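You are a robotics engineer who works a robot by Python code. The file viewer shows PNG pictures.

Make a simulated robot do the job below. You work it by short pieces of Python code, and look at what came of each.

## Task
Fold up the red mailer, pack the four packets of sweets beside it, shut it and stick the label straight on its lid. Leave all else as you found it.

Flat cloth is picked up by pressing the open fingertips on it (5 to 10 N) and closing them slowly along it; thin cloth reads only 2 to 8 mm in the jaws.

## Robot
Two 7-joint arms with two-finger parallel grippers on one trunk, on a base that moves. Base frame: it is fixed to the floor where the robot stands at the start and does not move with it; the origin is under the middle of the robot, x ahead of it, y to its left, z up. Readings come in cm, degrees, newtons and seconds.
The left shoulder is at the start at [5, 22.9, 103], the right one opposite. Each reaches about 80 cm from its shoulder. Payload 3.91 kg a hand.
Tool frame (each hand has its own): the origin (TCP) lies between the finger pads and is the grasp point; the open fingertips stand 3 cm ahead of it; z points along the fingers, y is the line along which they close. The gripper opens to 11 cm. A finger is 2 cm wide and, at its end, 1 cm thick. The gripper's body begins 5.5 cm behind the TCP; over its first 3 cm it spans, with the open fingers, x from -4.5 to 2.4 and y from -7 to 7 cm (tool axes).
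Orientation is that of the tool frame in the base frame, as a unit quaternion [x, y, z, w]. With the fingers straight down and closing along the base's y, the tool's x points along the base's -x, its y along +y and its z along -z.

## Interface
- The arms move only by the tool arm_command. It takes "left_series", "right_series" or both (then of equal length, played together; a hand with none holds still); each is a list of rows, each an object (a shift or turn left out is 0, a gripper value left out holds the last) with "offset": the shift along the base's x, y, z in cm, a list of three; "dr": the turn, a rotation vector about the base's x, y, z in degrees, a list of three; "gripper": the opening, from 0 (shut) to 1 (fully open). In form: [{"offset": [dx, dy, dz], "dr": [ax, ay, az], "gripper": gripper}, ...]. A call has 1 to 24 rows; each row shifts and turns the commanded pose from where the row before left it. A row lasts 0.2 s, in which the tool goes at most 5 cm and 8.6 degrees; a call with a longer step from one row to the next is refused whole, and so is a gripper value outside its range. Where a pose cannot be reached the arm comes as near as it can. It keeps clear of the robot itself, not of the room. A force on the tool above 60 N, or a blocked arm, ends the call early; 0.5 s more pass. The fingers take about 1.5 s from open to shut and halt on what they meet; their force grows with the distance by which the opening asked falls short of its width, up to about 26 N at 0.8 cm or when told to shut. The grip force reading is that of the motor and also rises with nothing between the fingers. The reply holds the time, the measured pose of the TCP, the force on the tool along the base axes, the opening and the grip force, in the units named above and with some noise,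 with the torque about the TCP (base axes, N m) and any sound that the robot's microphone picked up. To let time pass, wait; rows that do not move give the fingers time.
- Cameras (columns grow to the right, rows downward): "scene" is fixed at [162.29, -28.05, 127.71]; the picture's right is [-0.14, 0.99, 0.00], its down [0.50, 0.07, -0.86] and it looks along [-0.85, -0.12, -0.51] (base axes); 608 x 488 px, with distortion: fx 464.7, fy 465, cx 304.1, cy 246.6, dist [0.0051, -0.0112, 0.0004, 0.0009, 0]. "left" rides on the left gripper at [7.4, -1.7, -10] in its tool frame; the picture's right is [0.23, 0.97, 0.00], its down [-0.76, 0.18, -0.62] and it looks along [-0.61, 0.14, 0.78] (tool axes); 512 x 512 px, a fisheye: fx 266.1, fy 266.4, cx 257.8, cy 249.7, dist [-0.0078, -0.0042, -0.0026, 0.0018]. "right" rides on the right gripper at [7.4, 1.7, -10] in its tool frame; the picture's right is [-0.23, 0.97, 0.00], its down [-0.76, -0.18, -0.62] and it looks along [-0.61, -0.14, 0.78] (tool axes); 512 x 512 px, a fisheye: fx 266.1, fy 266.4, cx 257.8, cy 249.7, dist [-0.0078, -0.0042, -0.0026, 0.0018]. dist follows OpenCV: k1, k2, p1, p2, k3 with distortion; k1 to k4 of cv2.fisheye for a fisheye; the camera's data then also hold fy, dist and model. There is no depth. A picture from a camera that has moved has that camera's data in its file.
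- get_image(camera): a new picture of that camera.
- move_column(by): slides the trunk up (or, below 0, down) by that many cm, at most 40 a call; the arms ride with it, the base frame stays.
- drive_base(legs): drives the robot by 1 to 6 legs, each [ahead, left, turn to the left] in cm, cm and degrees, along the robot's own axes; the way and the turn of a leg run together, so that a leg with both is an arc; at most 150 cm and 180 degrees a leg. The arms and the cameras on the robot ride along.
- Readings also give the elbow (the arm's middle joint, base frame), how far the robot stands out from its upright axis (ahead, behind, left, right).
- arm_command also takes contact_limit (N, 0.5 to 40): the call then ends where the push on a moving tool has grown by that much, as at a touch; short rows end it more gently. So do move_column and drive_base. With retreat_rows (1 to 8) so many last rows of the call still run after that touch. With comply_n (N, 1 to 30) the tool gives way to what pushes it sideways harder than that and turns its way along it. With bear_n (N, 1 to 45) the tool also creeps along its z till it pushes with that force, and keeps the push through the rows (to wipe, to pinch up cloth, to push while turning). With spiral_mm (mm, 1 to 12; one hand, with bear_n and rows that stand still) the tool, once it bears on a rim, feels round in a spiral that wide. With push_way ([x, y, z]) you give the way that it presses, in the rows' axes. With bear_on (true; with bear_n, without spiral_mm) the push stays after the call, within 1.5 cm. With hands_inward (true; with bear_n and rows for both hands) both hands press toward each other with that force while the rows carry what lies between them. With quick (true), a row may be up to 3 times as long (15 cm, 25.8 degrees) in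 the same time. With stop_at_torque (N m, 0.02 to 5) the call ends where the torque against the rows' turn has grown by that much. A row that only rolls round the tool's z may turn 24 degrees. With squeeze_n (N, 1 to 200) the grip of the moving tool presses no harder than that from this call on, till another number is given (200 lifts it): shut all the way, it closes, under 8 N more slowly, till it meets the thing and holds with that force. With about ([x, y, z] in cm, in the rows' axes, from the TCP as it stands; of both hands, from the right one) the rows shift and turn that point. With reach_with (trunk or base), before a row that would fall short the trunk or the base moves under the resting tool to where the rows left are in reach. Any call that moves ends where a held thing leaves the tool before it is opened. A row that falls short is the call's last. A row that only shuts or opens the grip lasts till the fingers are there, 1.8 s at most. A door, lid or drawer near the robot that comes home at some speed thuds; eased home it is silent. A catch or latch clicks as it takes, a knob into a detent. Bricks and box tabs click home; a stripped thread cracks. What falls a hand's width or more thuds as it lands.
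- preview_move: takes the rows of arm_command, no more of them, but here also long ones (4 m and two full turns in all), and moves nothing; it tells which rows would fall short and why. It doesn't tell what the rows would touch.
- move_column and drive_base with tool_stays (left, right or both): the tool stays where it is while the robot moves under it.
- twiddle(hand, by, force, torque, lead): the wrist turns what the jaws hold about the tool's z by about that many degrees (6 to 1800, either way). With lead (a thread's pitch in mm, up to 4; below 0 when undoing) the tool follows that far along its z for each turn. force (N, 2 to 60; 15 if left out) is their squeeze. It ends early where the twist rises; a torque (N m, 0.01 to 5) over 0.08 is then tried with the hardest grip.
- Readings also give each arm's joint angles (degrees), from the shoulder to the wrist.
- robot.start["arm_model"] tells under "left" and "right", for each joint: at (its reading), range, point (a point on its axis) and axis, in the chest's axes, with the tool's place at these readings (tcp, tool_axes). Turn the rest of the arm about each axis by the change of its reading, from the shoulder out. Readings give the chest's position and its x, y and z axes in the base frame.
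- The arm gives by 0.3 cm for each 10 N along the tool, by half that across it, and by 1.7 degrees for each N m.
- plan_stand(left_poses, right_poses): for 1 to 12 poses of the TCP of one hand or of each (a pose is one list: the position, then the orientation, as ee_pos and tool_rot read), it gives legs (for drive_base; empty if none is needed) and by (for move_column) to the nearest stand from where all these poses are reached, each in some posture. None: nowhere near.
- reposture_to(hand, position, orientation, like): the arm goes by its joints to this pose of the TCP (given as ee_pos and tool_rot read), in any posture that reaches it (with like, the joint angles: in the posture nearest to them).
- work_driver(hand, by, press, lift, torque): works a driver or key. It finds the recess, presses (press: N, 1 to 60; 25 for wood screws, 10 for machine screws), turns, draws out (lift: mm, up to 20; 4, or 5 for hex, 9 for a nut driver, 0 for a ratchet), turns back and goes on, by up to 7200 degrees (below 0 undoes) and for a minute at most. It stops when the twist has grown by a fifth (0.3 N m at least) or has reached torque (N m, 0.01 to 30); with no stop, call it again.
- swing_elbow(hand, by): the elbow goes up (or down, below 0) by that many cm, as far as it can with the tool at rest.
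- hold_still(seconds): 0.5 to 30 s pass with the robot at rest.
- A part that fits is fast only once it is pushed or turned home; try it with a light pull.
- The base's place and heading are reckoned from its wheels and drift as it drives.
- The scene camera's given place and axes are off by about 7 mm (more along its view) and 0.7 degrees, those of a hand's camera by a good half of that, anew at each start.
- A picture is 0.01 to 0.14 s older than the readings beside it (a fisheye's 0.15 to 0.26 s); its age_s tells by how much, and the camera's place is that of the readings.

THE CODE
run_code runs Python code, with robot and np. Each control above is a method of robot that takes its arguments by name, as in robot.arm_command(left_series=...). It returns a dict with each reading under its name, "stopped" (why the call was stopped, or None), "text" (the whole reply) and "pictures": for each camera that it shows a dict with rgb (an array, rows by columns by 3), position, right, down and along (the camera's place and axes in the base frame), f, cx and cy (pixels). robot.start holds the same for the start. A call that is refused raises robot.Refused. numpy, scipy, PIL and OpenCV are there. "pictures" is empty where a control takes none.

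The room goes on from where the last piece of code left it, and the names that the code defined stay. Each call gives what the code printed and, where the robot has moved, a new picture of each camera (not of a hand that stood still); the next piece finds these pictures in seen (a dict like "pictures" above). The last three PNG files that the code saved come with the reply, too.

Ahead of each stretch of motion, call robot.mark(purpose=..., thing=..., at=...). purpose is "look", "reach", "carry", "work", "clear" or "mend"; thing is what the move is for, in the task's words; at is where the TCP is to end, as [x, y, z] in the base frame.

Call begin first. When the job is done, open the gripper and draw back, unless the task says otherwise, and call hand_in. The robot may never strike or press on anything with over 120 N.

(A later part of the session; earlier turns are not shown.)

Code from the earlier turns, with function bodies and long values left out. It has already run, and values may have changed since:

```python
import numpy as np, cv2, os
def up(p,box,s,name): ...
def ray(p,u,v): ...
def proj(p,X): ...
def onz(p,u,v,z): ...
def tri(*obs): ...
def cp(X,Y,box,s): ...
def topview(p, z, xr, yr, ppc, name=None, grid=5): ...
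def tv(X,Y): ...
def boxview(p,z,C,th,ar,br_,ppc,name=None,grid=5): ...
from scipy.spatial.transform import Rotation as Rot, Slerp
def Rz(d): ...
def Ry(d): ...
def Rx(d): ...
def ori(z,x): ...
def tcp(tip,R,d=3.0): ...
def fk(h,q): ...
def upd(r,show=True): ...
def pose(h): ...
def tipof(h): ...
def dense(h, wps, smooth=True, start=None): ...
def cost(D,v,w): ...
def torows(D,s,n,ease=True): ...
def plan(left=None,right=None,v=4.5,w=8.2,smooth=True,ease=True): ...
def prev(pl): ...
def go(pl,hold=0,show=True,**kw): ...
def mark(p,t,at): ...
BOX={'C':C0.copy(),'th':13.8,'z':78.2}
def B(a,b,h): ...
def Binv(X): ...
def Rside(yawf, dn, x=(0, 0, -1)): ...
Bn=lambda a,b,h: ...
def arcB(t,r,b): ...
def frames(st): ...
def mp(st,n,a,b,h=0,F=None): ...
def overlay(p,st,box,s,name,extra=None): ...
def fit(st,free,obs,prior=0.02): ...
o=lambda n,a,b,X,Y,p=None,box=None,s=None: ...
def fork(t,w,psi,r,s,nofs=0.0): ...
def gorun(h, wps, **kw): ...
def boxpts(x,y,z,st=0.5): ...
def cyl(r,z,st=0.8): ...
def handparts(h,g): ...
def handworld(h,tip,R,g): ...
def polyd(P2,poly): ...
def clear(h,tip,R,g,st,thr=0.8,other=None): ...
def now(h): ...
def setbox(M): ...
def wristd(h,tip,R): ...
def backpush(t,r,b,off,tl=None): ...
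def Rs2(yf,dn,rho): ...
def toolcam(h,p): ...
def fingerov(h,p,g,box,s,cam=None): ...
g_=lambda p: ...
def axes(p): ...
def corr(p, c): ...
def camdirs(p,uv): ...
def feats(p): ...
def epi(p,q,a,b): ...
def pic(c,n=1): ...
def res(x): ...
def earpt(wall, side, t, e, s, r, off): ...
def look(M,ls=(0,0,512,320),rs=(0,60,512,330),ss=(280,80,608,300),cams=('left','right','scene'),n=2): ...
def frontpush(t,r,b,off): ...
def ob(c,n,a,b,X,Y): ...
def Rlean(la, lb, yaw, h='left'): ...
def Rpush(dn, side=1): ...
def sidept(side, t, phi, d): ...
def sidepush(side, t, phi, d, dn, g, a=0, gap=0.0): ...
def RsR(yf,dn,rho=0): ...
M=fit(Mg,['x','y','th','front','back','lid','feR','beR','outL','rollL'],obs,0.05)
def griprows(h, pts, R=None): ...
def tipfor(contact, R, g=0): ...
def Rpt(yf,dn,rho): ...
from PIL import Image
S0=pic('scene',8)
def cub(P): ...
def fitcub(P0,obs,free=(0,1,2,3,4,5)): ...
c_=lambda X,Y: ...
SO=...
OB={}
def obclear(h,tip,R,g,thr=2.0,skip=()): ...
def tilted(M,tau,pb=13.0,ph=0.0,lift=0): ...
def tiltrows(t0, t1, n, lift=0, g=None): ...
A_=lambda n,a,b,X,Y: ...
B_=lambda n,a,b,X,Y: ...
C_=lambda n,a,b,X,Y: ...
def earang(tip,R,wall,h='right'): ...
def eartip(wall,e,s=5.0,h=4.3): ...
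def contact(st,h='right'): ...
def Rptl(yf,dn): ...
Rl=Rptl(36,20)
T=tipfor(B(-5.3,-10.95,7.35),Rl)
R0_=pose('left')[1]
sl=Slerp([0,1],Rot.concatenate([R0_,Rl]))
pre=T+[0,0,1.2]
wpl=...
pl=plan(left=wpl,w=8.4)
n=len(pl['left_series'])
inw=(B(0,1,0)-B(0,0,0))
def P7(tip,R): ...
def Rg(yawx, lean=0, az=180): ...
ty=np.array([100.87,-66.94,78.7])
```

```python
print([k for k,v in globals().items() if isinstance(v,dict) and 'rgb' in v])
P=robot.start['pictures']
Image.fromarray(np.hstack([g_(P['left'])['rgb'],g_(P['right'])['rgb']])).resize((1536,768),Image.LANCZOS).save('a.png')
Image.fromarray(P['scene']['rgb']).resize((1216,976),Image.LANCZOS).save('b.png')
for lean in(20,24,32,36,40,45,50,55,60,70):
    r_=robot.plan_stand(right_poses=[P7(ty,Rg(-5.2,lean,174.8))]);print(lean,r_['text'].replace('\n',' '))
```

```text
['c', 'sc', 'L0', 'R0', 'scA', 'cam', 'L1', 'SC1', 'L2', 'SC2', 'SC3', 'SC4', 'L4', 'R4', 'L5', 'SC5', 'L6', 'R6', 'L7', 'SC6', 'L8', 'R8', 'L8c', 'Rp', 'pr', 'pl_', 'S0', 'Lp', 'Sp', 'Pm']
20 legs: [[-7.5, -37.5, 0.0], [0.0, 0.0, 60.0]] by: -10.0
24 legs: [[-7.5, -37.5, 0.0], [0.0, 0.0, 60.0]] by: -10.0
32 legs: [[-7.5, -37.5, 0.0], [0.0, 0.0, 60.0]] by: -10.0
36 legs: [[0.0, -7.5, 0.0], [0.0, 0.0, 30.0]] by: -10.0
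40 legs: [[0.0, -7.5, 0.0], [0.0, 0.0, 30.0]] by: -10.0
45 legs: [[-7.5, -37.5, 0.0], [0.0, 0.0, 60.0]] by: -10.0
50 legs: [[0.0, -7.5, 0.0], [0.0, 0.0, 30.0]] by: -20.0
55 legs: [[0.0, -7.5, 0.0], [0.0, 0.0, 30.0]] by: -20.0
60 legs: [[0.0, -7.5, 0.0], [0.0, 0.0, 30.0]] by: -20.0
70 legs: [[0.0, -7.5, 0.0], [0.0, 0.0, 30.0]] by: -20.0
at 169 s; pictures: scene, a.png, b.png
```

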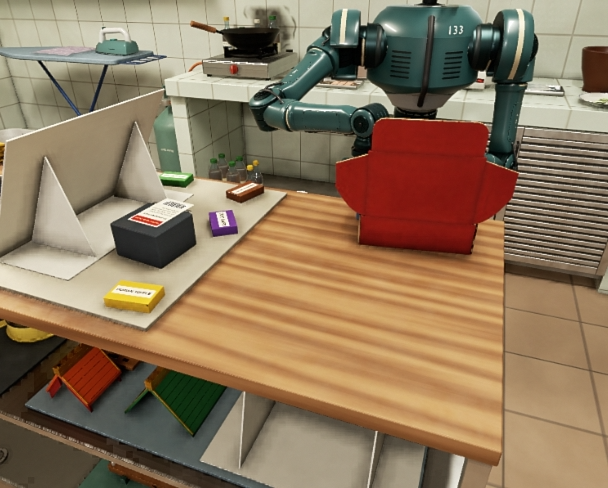

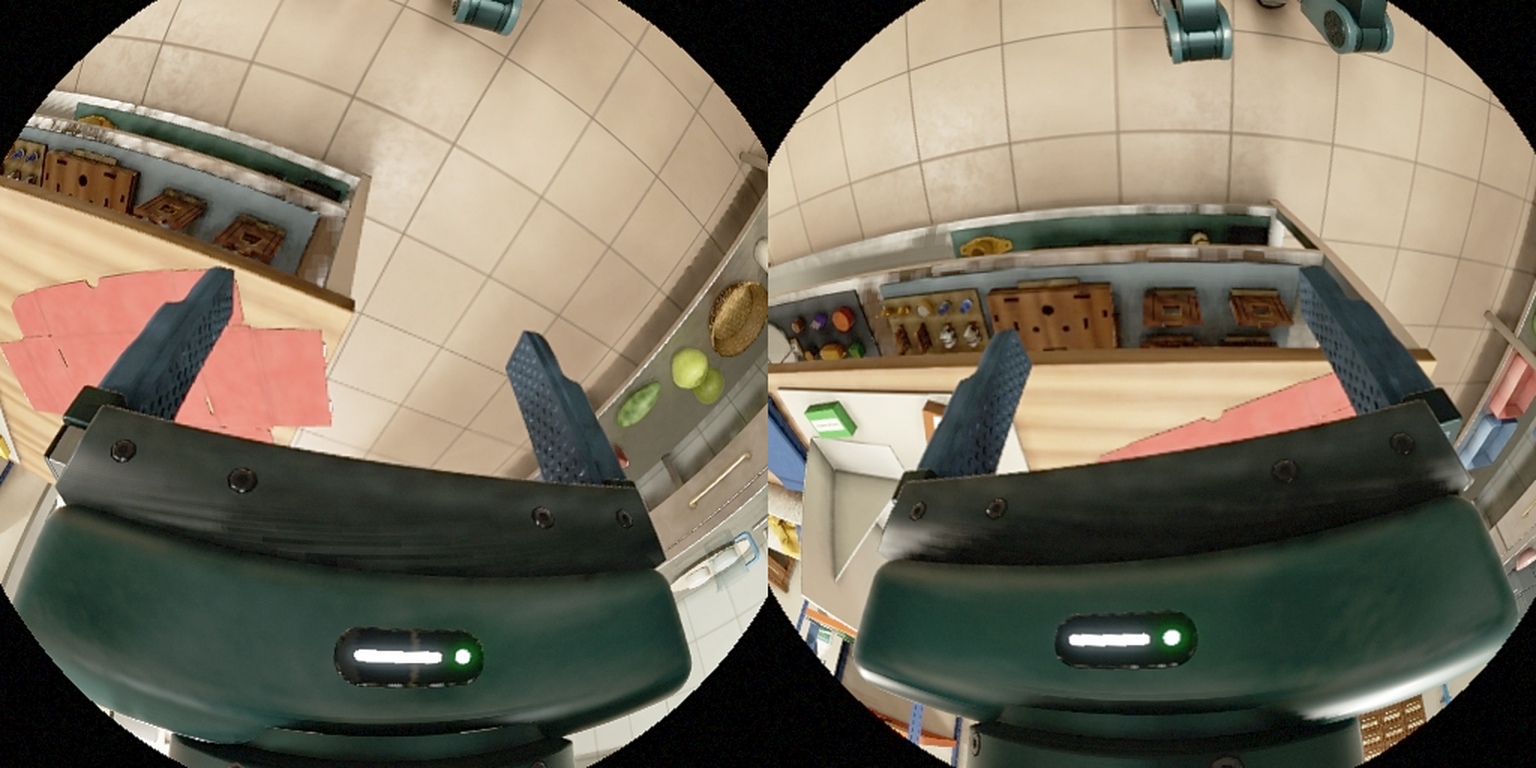

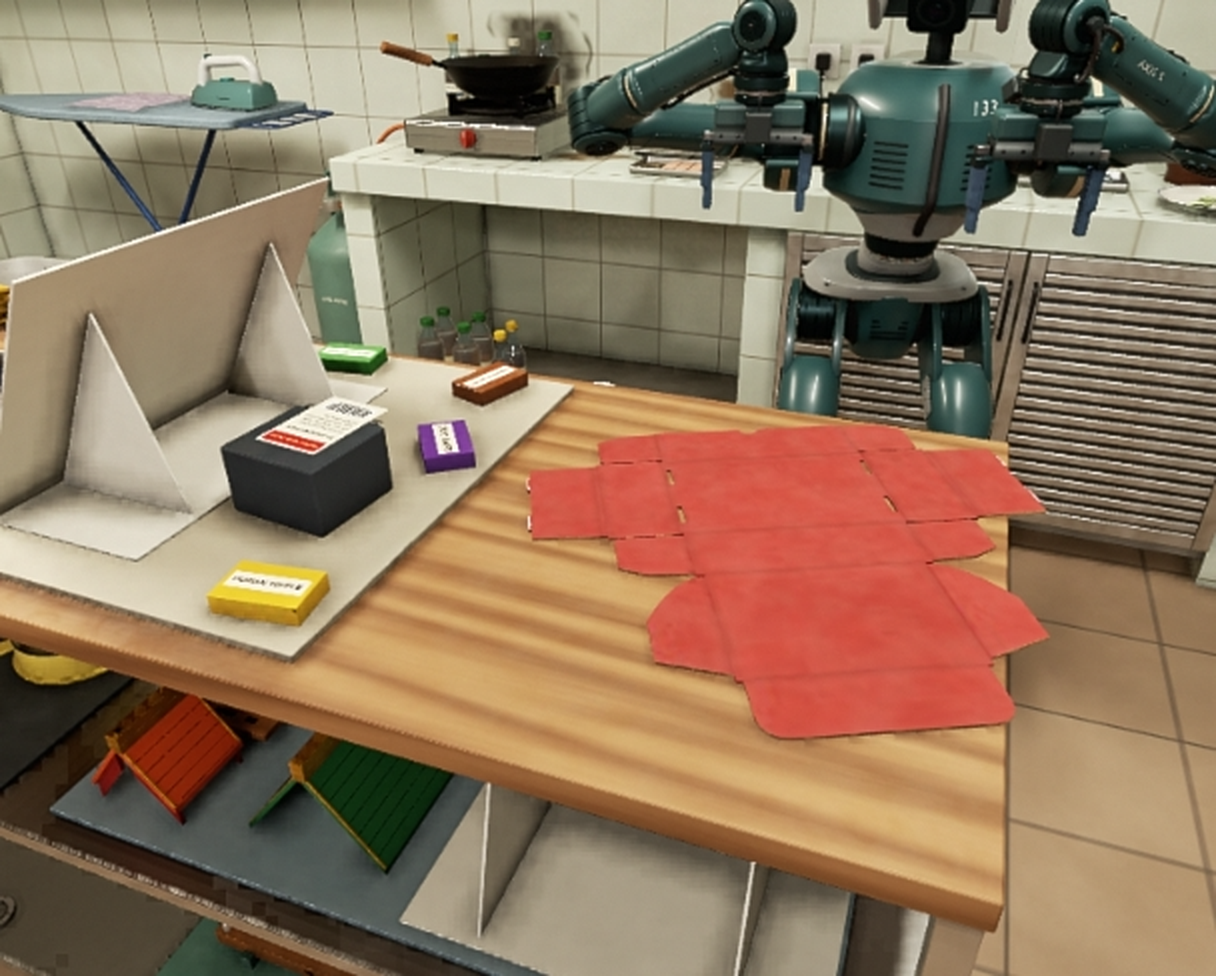

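```python
Lp=pic('left',3);up(g_(Lp),(330,60,490,230),6,'a.png');up(S0,(0,80,220,300),5,'b.png')
def RV(az): return Rg(az)
xb,yb,thb=OB['brown'][:3]
Rb=RV(thb+180);preb=np.array([xb,yb,85.5])
print(preb,wristd('right',preb,Rb))
```

```text
[ 53.78 -58.79  85.5 ] 35.1
at 169 s; pictures: a.png, b.png
```

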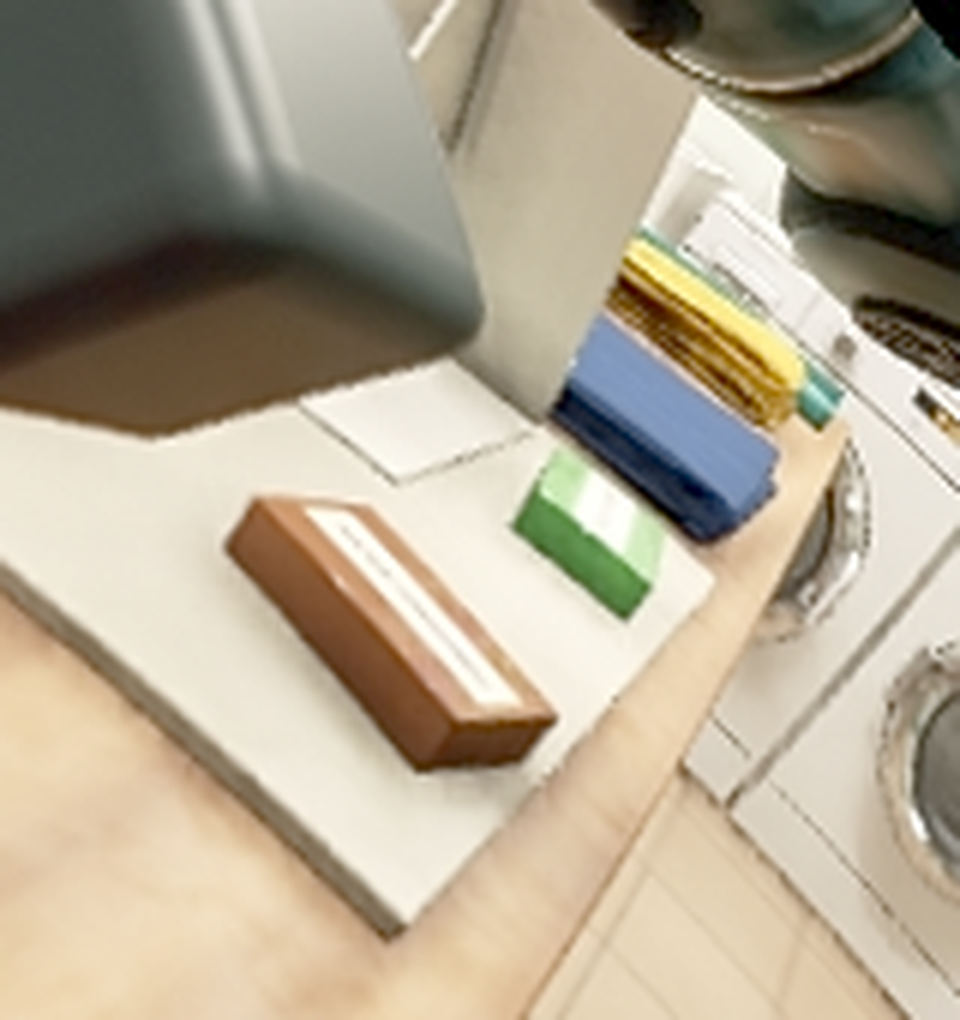

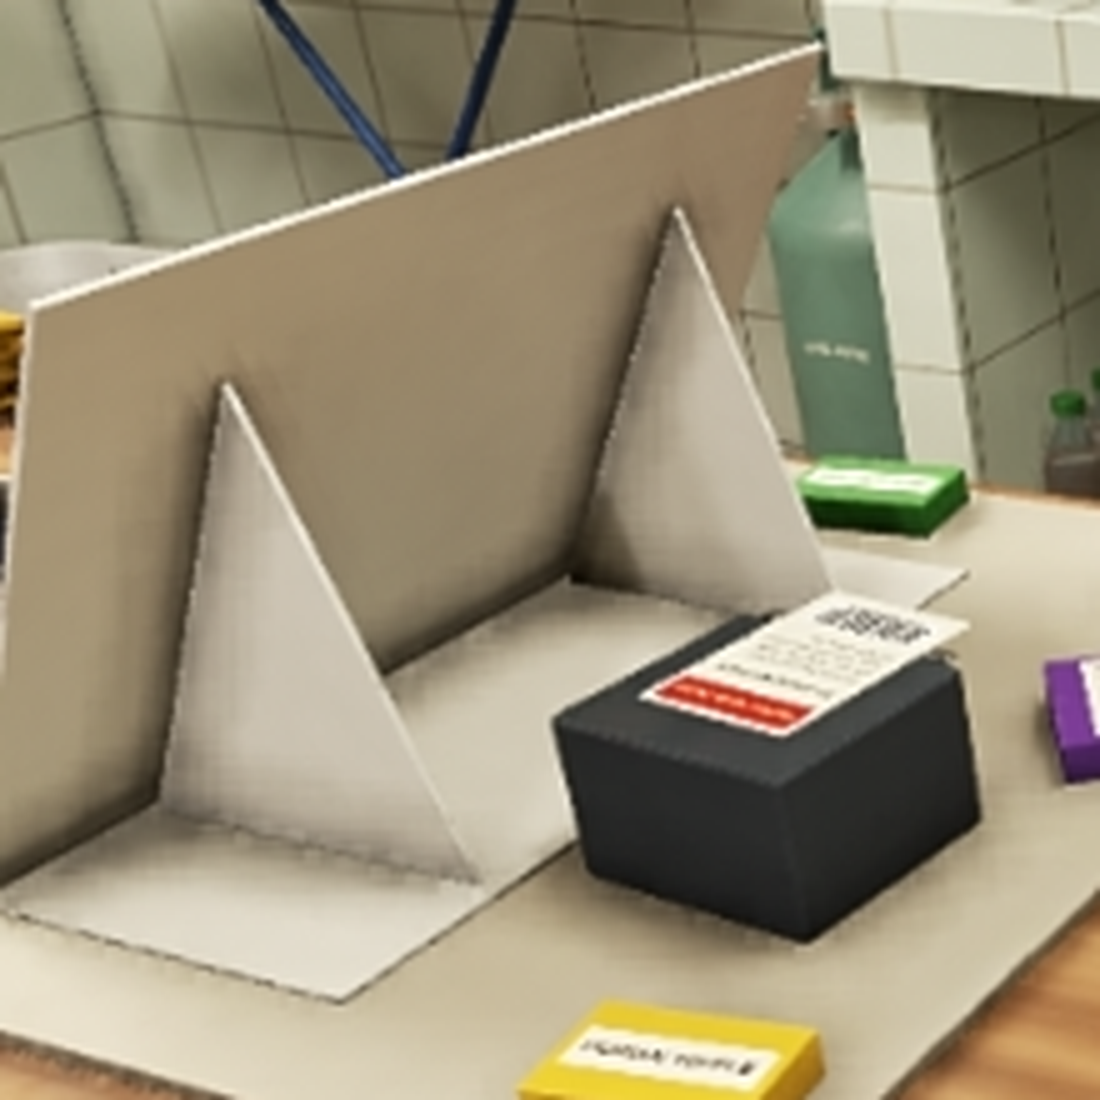

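```python
l_=lambda X,Y:cp(X,Y,(330,60),6);s_=lambda X,Y:cp(X,Y,(0,80),5)
print('plate corner',tri((Lp,*l_(398,483)),(S0,*s_(968,571))))
print('mat corner',tri((Lp,*l_(398,925)),(S0,*cp(1181,199,(90,160),6))))
print('panel foot',onz(Lp,*l_(545,428),78.5))
d1=ray(Lp,*l_(545,428));d2=ray(Lp,*l_(695,97));d1=np.array(d1).reshape(-1)[-3:];d2=np.array(d2).reshape(-1)[-3:];nn=np.cross(d1,d2)
for X,Y in((820,43),(742,310)):
    d=np.array(ray(S0,*s_(X,Y))).reshape(-1)[-3:];t=((Lp['position']-S0['position'])@nn)/(d@nn);print('edge',S0['position']+t*d)
for nm,(X,Y) in {'plate far corner':(343,1000),'tri far foot':(478,880),'tri far back':(158,795),'tri near back':(570,572),'tri near foot':(832,590)}.items(): print(nm,onz(S0,*s_(X,Y),78.5))
c_=lambda X,Y:np.array(cp(X,Y,(90,160),6))
LO={'brown':[((1,1,1),255,498),((1,-1,1),367,503),((-1,-1,1),558,717),((-1,1,1),453,724),((1,1,0),226,547),((-1,1,0),420,771),((-1,-1,0),521,762)],
'green':[((1,-1,1),533,492),((1,1,1),651,587),((1,-1,0),512,524),((1,1,0),627,619),((-1,-1,1),558,447)]}
for k in LO:
    print(k,end=' ');P_=fitcub(OB[k],[(S0,c,c_(X,Y)) for c,X,Y in SO[k]]+[(Lp,c,np.array(l_(X,Y))) for c,X,Y in LO[k]],free=(0,1,2,3,4,5,6))
```

```text
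plate corner (array([ 57.17, -71.66,  79.36]), [0.14, 0.14])
mat corner (array([ 52.48, -48.05,  78.78]), [0.12, 0.12])
panel foot [ 51.92 -96.73  78.5 ]
edge [ 56.4  -75.56 105.34]
edge [ 54.33 -82.87  91.72]
plate far corner [ 96.82 -82.31  78.5 ]
tri far foot [ 88.01 -81.74  78.5 ]
tri far back [ 83.03 -99.55  78.5 ]
tri near back [ 58.24 -93.15  78.5 ]
tri near foot [ 58.8  -78.47  78.5 ]
brown [ 55.57 -58.32 -30.63   8.31   5.32   1.73  79.32] rms 0.53
green [ 49.91 -79.39  85.7    8.43   5.29   1.66  79.47] rms 0.44
at 169 s; pictures: none, as the robot has not moved
```

```python
OB['brown'][:2]=(55.2,-58.4);OB['brown'][6]=79.1
OB['green'][:2]=(49.5,-79.6);OB['green'][6]=79.1
for k in('purple','yellow','disp'):
    P_=OB[k].copy();P_[6]=79.1;print(k,end=' ');OB[k]=fitcub(P_,[(S0,c,c_(X,Y)) for c,X,Y in SO[k]])
preb=np.array([55.2,-58.4,86.0])
zl=pose('left')[1].apply([0,0,1]);bk=-np.r_[zl[:2],0]/np.linalg.norm(zl[:2])
tl=tipof('left');tr=tipof('right');Rr=pose('right')[1]
for dl,dr in((0,0),(2.5,0.5),(6.5,3),(10,7)):
    print(clear('left',tl+bk*dl+[0,0,1.2+0.25*dl],Rl,0,M,thr=1.0,other=('right',tr+[0,0,dr],Rr,3.4)))
```

```text
purple [ 73.18 -58.98  22.38   8.64   5.37   1.72  79.1 ] rms 0.1
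yellow [101.86 -66.3   84.78   8.41   5.45   1.68  79.1 ] rms 0.35
disp [ 84.73 -69.59 -18.41  10.79  11.52   7.12  79.1 ] rms 0.45
['f+/outR 1.0', 'f+/stripR 0.6', 'f+/inR 0.9', 'f-/stripR 0.6', 'f-/inR 0.9', 'hands 2.1']
['hands 3.4']
[]
[]
at 169 s; pictures: none, as the robot has not moved
```

```python
mark('clear','red mailer',tcp(tr+[0,0,7.5],Rr))
ll=[{'offset':[0,0,1.4]},{'offset':(bk*0.8+[0,0,1.1]).tolist()},{'offset':(bk*3.2+[0,0,0.9]).tolist()},{'offset':(bk*4+[0,0,1.2]).tolist()}]
rr=[{'gripper':2.4/11},{'gripper':3.4/11},{'offset':[0,0,2.0],'gripper':4/11},{'offset':[0,0,4.2],'gripper':4.4/11}]
r=upd(robot.arm_command(left_series=ll,right_series=rr,squeeze_n=200))
print(Binv(tipof('left')),Binv(tipof('right')))
Rp=pic('right',2);up(g_(Rp),(100,20,420,320),3,'a.png')
Rl0=pose('left')[1];Rpark=RV(185);sl=Slerp([0,1],Rot.concatenate([Rl0,Rpark]))
wpl=[(B(-13,4,14),sl(0.25)),(np.array([55,4,96.]),sl(0.65)),(np.array([56,12,97.]),Rpark)]
wpr=[(B(-0.8,-13,11.5),Rr,5),(np.array([60,-46,90.]),Slerp([0,1],Rot.concatenate([Rr,Rb]))(0.7),7.5),(preb,Rb,8.2)]
pl=plan(left=wpl,right=wpr,w=8.4);prev(pl)
D=dense('left',wpl)
for i in list(range(0,600,60))+[599]:
    Ti=D[0][i]+D[1][i].apply([0,0,3]);print(i,np.round(Binv(Ti),1),clear('left',Ti,D[1][i],0,M,thr=1.5),wristd('left',Ti,D[1][i]))
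```

```text
t 171.2 stopped: None
  left tip [ 58.73 -20.33  89.  ] z [ 0.49 -0.81 -0.34] x [ 0.18 -0.28  0.94] F [0.1, -0.7, 0.7] T [0.02, 0.01, 0.0] op 0.0 gf 20.4 q [-4, 5, -28, 132, 34, -62, 154]
  right tip [ 68.38 -27.66  86.74] z [-0.   -0.01 -1.  ] x [-1.    0.06  0.  ] F [0.3, 0.0, 0.0] T [0.0, -0.02, -0.01] op 4.4 gf 0.0 q [71, 32, -70, 97, -105, 102, -116]
  > left joints allow a turn about the tool's z of: [360.0, 0.0]
  > right joints allow a turn about the tool's z of: [290.0, -50.0]
[-9.85 -4.54 10.78] [  0.22 -11.28   8.52]
rows 17 | every row is in reach
0 [-9.8 -4.5 10.8] [] 28.8
60 [-11.4  -1.2  12.2] [] 27.0
120 [-12.6   2.2  13.4] [] 26.5
180 [-13.3   5.9  14.6] [] 27.2
240 [-14.   10.1  15.7] [] 28.4
300 [-14.5  14.2  16.7] [] 29.8
360 [-14.9  18.   17.5] [] 31.0
420 [-15.1  21.   18. ] [] 31.8
480 [-15.1  23.6  18.4] [] 32.1
540 [-14.9  25.8  18.7] [] 31.9
599 [-14.5  27.6  18.8] [] 31.1
at 171 s; pictures: scene, right, left, a.png
```

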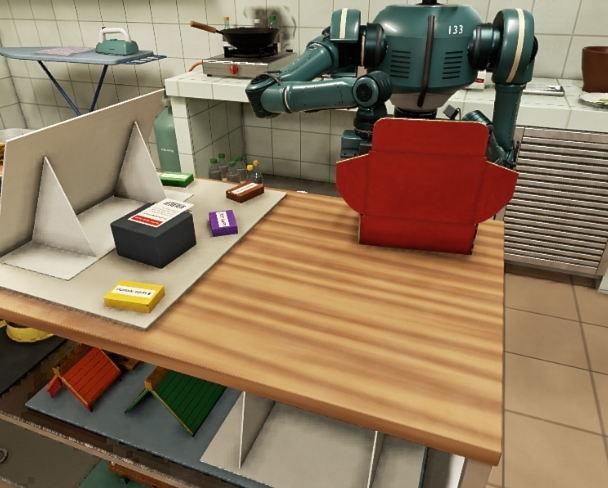

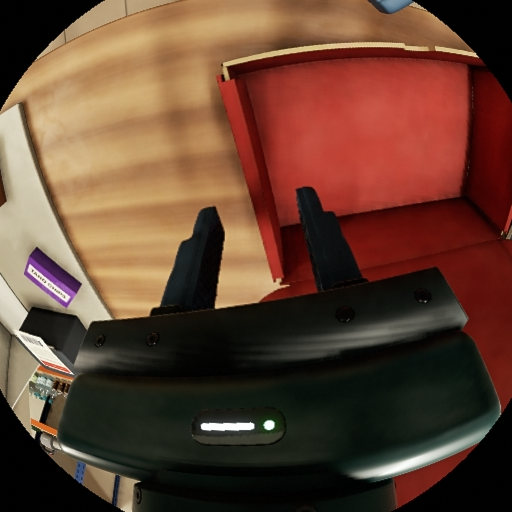

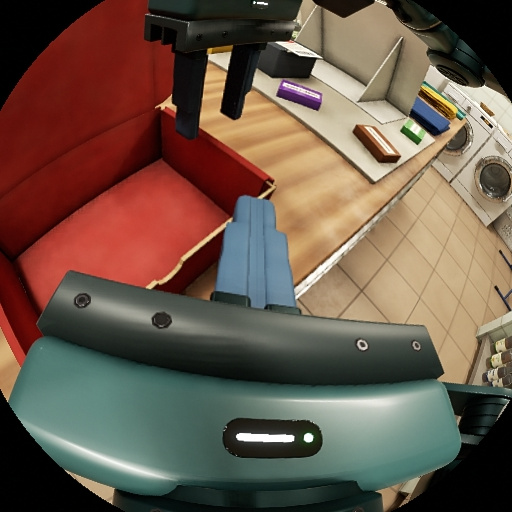

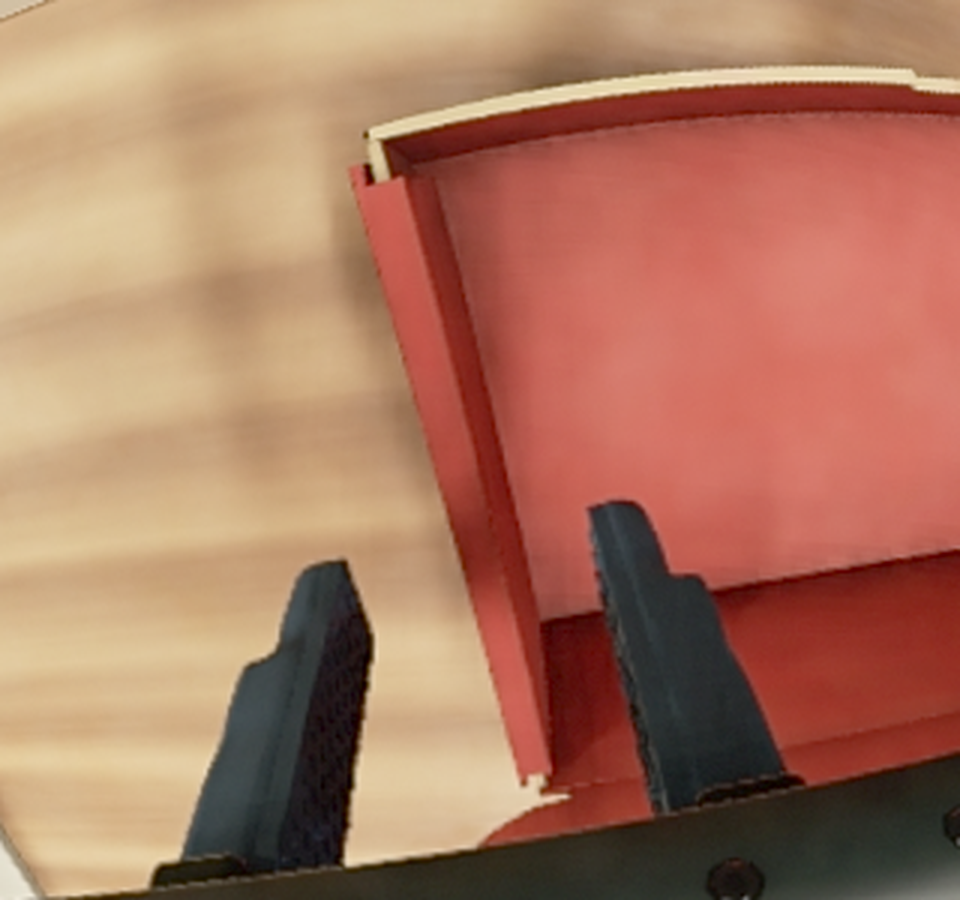

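```python
LA=pic('left',4);RA=pic('right',4)
mark('reach','brown packet of sweets',tcp(preb,Rb))
r=go(pl)
RB=pic('right',3)
def cubov(p,names,box,s,name,extra=()):
    im=np.array(up(p,box,s,name))
    for k in names:
        C=cub(OB[k] if isinstance(k,str) else k)
        for a in C:
            for b in C:
                if a<b and sum(x!=y for x,y in zip(a,b))==1:
                    uv=(proj(p,np.linspace(C[a],C[b],8))+0.5-np.array(box[:2]))*s
                    cv2.polylines(im,[uv.round().astype(np.int32)],False,(0,255,255),1,cv2.LINE_AA)
    Image.fromarray(im).save(name)
cubov(RB,['brown','green','purple'],(0,0,512,330),2.4,'a.png');up(RB,(150,60,370,280),5,'b.png')
```

```text
t 175.3 stopped: None
  left tip [56.04 12.18 97.02] z [ 0.01  0.   -1.  ] x [-1.   -0.09 -0.01] F [0.9, 0.1, 0.2] T [0.0, -0.01, 0.02] op 0.0 gf 20.6 q [78, 66, -59, 126, 98, -109, 66]
  right tip [ 55.17 -58.71  86.26] z [ 0. -0. -1.] x [-0.86  0.51 -0.  ] F [-0.6, -0.7, 0.0] T [-0.03, 0.0, 0.0] op 8.21 gf 0.2 q [67, 93, -73, 116, -92, 84, -126]
  > left joints allow a turn about the tool's z of: [230.0, -100.0]
  > right joints allow a turn about the tool's z of: [290.0, -40.0]
at 175 s; pictures: scene, right, left, a.png, b.png
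```

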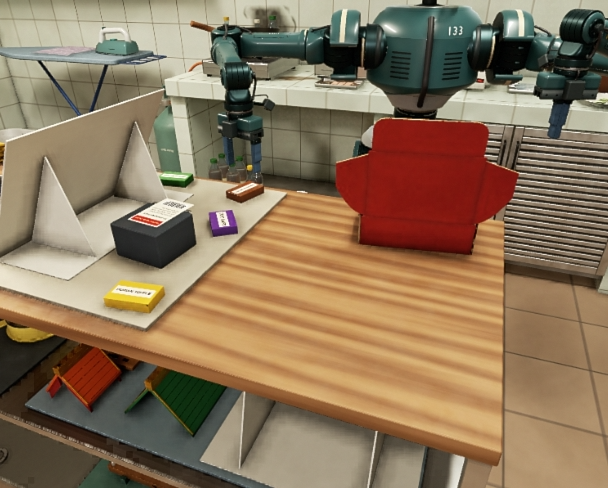

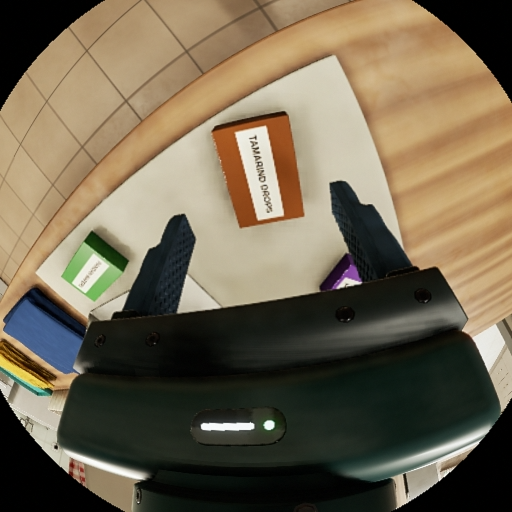

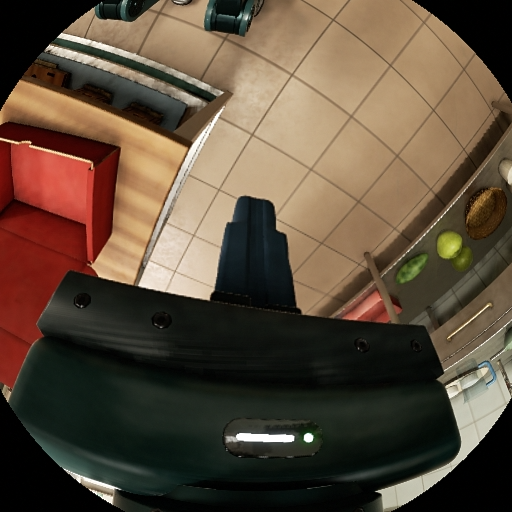

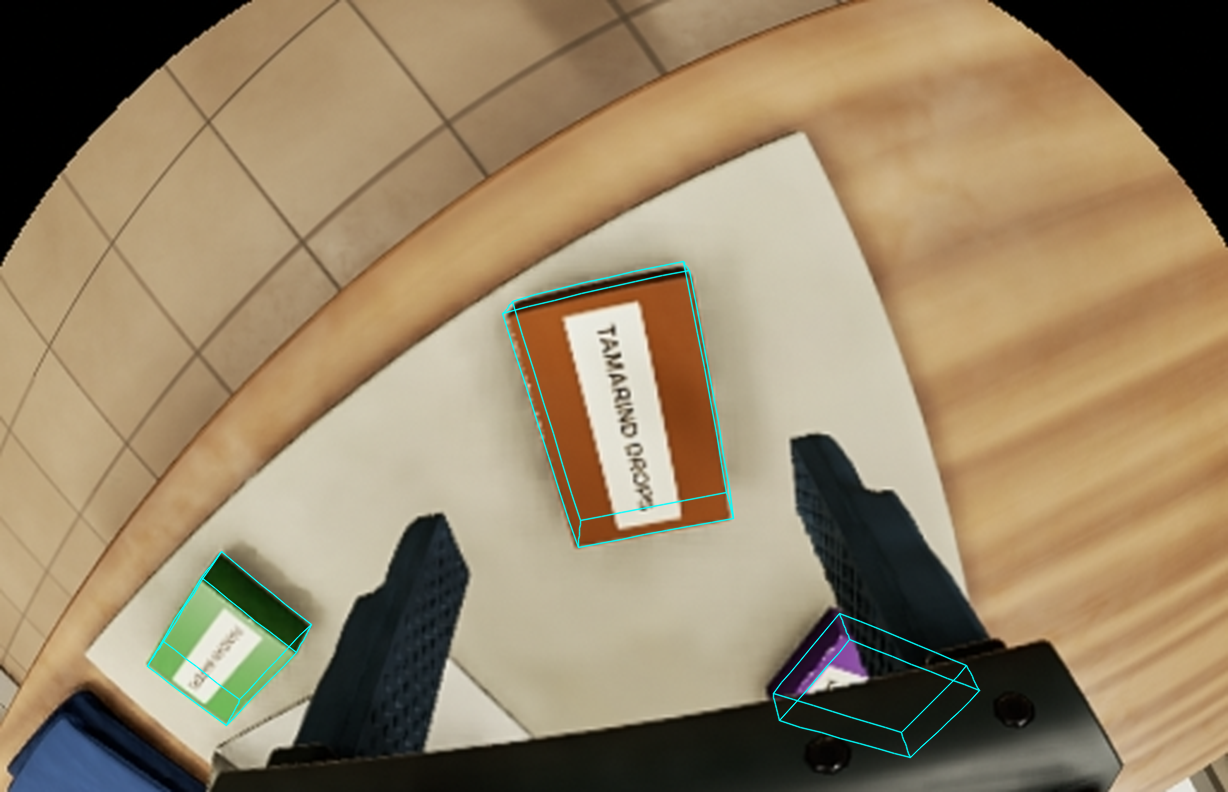

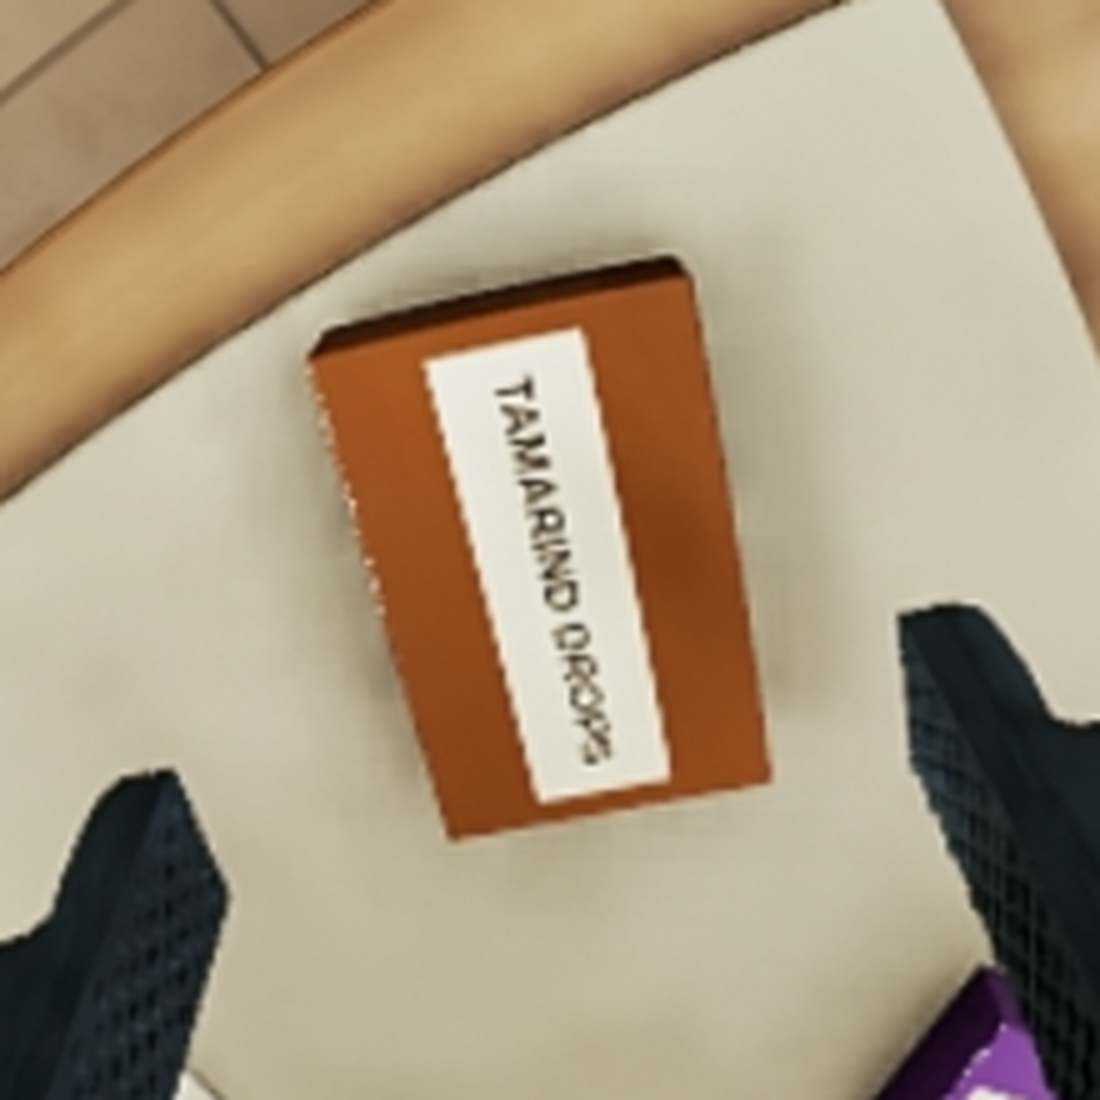

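```python
def pickp(name,tip,R,g,sq=12,via=()):
    mark('reach',name+' packet of sweets',tcp(tip,R))
    pl=plan(right=list(via)+[(tip,R,g)],v=3.0);pl['right_series'].append({'gripper':0})
    r=go(pl,squeeze_n=sq);return r
gb=np.array([55.2,-58.45,79.5])
r=pickp('brown',gb,Rb,7.0)
Rbox=RV(180+BOX['th'])
if 5.0<r['right_opening']<5.8:
    dz=tipof('right')[2]-79.08;print('tip over mat',dz)
    pb=B(0.4,5.6,dz)
    wp=[(gb+[0.5,1.5,5.5],Rb),(np.array([62,-38,89.]),Slerp([0,1],Rot.concatenate([Rb,Rbox]))(0.7)),(B(0,-8,10.5),Rbox),(B(0.3,3.8,9.5),Rbox),(B(0.4,5.6,5.0),Rbox),(pb+[0,0,1.3],Rbox)]
    D=dense('right',wp)
    print([(i,c) for i in range(0,600,25) for c in [clear('right',D[0][i]+D[1][i].apply([0,0,3]),D[1][i],5.4,M,thr=0.8,other=now('left'))] if c])
    mark('carry','brown packet of sweets',tcp(pb,Rbox))
    r=go(plan(right=wp,v=4.5))
    print(Binv(tipof('right')),r['right_force'])
    V=look(M,rs=(60,0,460,300),cams=('right',))
```

```text
t 177.8 stopped: None
  left tip [56.03 12.17 97.02] z [ 0.01  0.   -1.  ] x [-1.   -0.09 -0.01] F [0.8, -0.7, -0.2] T [0.04, 0.02, 0.01] op 0.0 gf 20.3 q [78, 66, -59, 126, 98, -109, 66]
  right tip [ 55.11 -58.42  79.54] z [-0.01 -0.   -1.  ] x [-0.86  0.51  0.01] F [0.2, -0.1, -0.4] T [0.01, -0.01, 0.02] op 5.47 gf 9.5 q [60, 90, -78, 113, -98, 74, -125]
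  > right joints allow a turn about the tool's z of: [290.0, -40.0]
tip over mat 0.4600599441919684
[(575, ['f+/inL 0.8'])]
t 181.9 stopped: None
  left tip [56.04 12.18 97.02] z [ 0.01  0.   -1.  ] x [-1.   -0.09 -0.01] F [-0.1, 0.0, 0.0] T [0.03, -0.03, 0.01] op 0.0 gf 20.3 q [78, 66, -59, 126, 97, -108, 66]
  right tip [ 69.54 -10.57  80.08] z [ 0.  0. -1.] x [-1.    0.06  0.  ] F [0.1, -0.4, -0.5] T [0.0, 0.02, -0.02] op 5.47 gf 9.8 q [74, 4, -85, 72, -106, 89, -109]
  > right joints allow a turn about the tool's z of: [300.0, -60.0]
[0.36 5.84 1.86] [0.1, -0.4, -0.5]
at 182 s; pictures: scene, right, b.png
```

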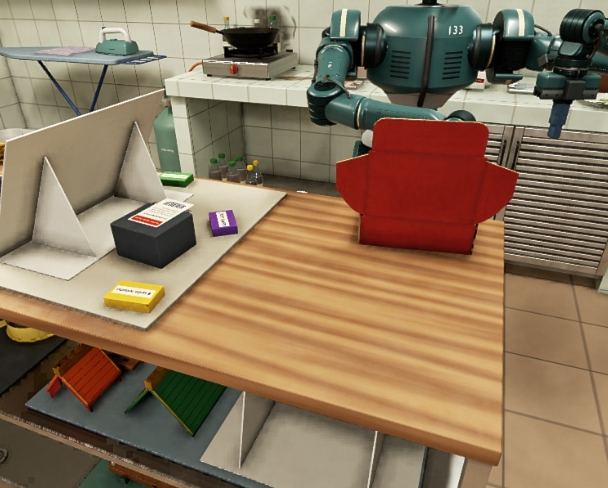

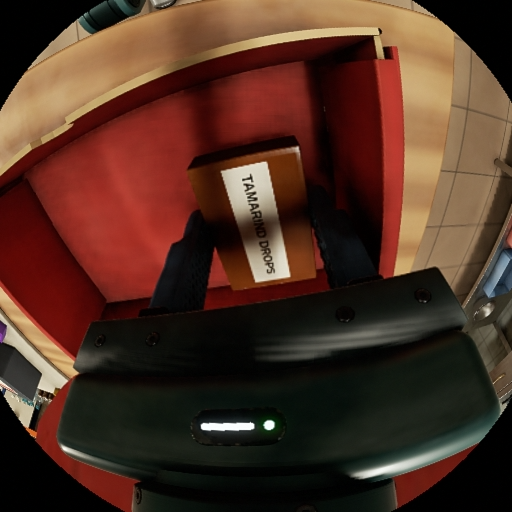

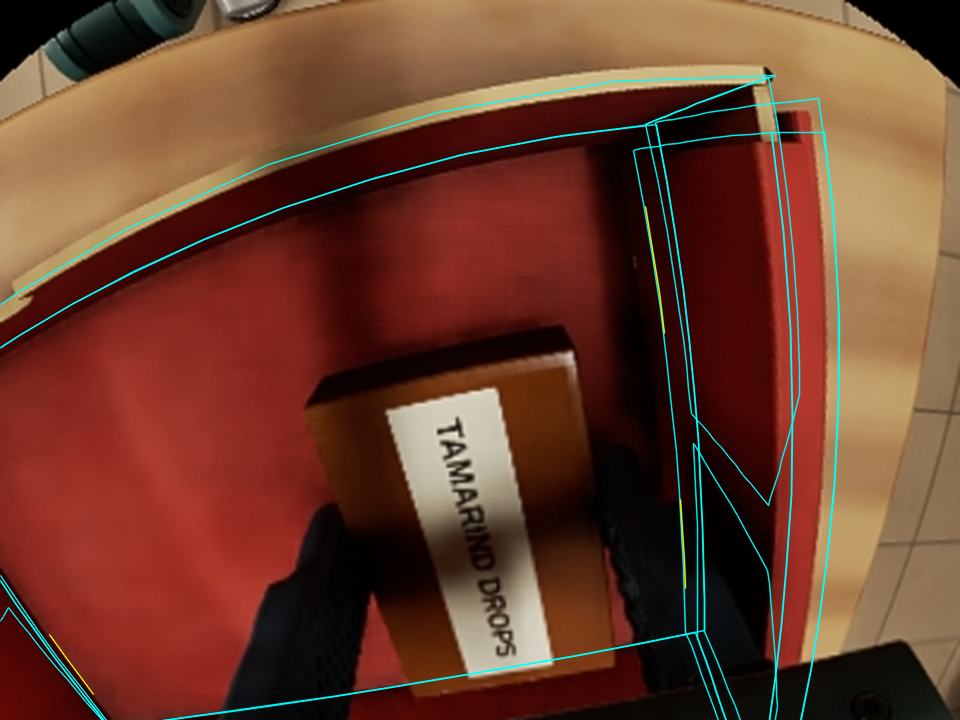

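```python
def setdown(name,tip,R,g):
    mark('carry',name+' packet of sweets',tcp(tip,R))
    r=go(plan(right=[(tip-[0,0,0.25],R)],v=0.55,ease=False),contact_limit=2.5)
    print('box coords',Binv(tipof('right')))
    mark('clear',name+' packet of sweets',tcp(tip,R))
    return upd(robot.arm_command(right_series=[{'gripper':g/11}]),False)
r=setdown('brown',B(0.4,5.35,0.46),Rbox,6.3)
xp,yp,thp=OB['purple'][:3];Rpu=RV(thp+90);prep=np.array([xp,yp,86.5])
sl=Slerp([0,1],Rot.concatenate([Rbox,Rpu]))
wp=[(B(0.4,5.3,4.0),Rbox,6.3),(B(0,3.5,9.3),Rbox,6.5),(B(-0.8,-10,10.8),sl(0.1),7.5),(np.array([68,-44,90.]),sl(0.6),10),(prep,Rpu,11)]
D=dense('right',wp)
print([(i,c) for i in range(0,600,25) for c in [clear('right',D[0][i]+D[1][i].apply([0,0,3]),D[1][i],D[2][i],M,thr=0.6)+obclear('right',D[0][i]+D[1][i].apply([0,0,3]),D[1][i],D[2][i],2,('brown',))] if c])
pl=plan(right=wp);prev(pl)
mark('reach','purple packet of sweets',tcp(prep,Rpu))
r=go(pl)
RC=pic('right',3);cubov(RC,['purple','disp'],(0,0,512,330),2.4,'a.png')
```

```text
t 183.3 stopped: stopped in row 4 (right hand): the force on the tool changed by as much as was asked; the commanded pose now lies on the row's line, as far along as the tool got
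  left tip [56.03 12.18 97.02] z [ 0.01  0.   -1.  ] x [-1.   -0.09 -0.01] F [-0.1, 0.7, 0.1] T [-0.02, -0.01, -0.02] op 0.0 gf 20.2 q [78, 66, -59, 126, 97, -109, 66]
  right tip [ 69.51 -11.06  78.84] z [ 0.  0. -1.] x [-1.    0.06  0.  ] F [-0.2, -0.2, 0.7] T [-0.03, 0.01, -0.01] op 5.47 gf 9.8 q [74, 4, -85, 72, -106, 88, -110]
  > right joints allow a turn about the tool's z of: [300.0, -60.0]
  > stopped in row 4 (right hand): the force on the tool changed by as much as was asked; the commanded pose now lies on the row's line, as far along as the tool got
box coords [0.36 5.35 0.62]
[(0, ['f+/inL 0.5']), (25, ['f+/inL 0.5'])]
rows 14 | every row is in reach
t 187.1 stopped: None
  left tip [56.03 12.18 97.02] z [ 0.01  0.   -1.  ] x [-1.   -0.09 -0.01] F [-0.1, -0.2, 0.0] T [0.01, -0.04, 0.01] op 0.0 gf 21.0 q [78, 66, -59, 127, 97, -108, 66]
  right tip [ 73.27 -59.14  86.7 ] z [-0. -0. -1.] x [-0.38  0.92 -0.  ] F [0.2, 0.3, 0.7] T [-0.02, -0.01, -0.01] op 10.89 gf 0.0 q [76, 59, -72, 71, -99, 93, -101]
  > right joints allow a turn about the tool's z of: [270.0, -70.0]
at 187 s; pictures: scene, right, a.png
```

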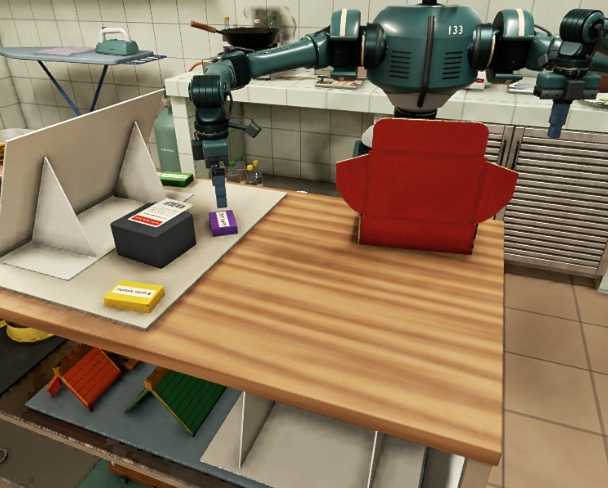

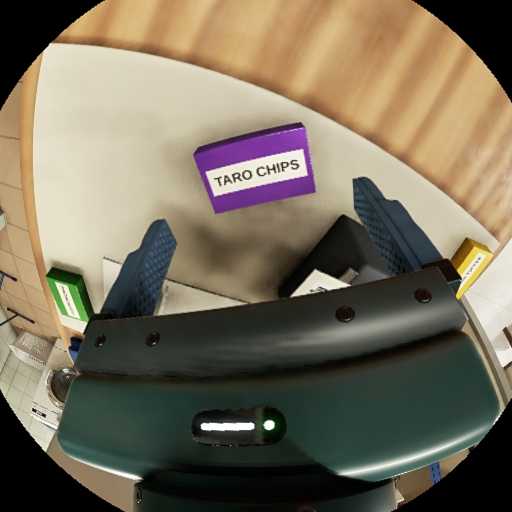

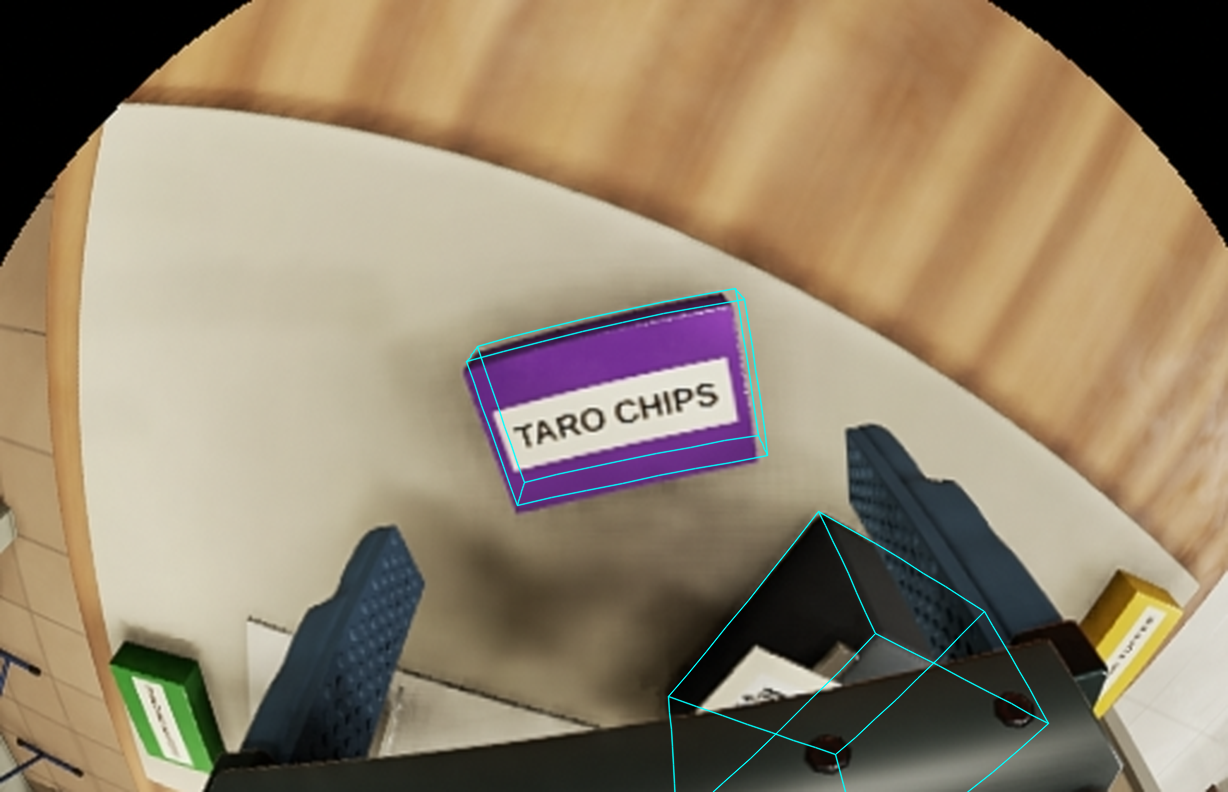

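```python
gp=np.array([73.05,-59.25,79.55])
print(obclear('right',gp,Rpu,10.4,3,('purple','brown')))
r=pickp('purple',gp,Rpu,10.2,via=[(gp+[0,0,2.0],Rpu,10.6)])
Rside_=RV(90+BOX['th'])
if 8.0<r['right_opening']<8.9:
    dz=tipof('right')[2]-79.08+0.12
    pb=B(0.1,5.35,dz+1.76)
    wp=[(gp+[-0.5,1.5,5.5],Rpu),(np.array([68,-42,89.]),Slerp([0,1],Rot.concatenate([Rpu,Rside_]))(0.7)),(B(-1.3,-12,10.5),Rside_),(B(-0.5,3.5,9.7),Rside_),(B(0.1,5.3,6.0),Rside_),(pb+[0,0,0.9],Rside_)]
    D=dense('right',wp)
    print([(i,c) for i in list(range(0,600,25))+[599] for c in [clear('right',D[0][i]+D[1][i].apply([0,0,3]),D[1][i],8.5,M,thr=0.8,other=now('left'))] if c])
    pl=plan(right=wp,v=4.5);prev(pl)
```

```text
[]
t 189.6 stopped: None
  left tip [56.03 12.18 97.02] z [ 0.01  0.   -1.  ] x [-1.   -0.09 -0.01] F [0.1, 0.2, -0.7] T [-0.02, 0.0, 0.01] op 0.0 gf 20.8 q [78, 66, -59, 126, 97, -108, 66]
  right tip [ 73.   -58.92  79.51] z [ 0.  0. -1.] x [-0.38  0.93  0.  ] F [0.4, -0.2, -0.3] T [0.03, -0.02, 0.03] op 8.43 gf 12.7 q [68, 58, -74, 70, -100, 84, -101]
  > right joints allow a turn about the tool's z of: [270.0, -70.0]
[]
rows 15 | every row is in reach
at 190 s; pictures: scene, right
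```

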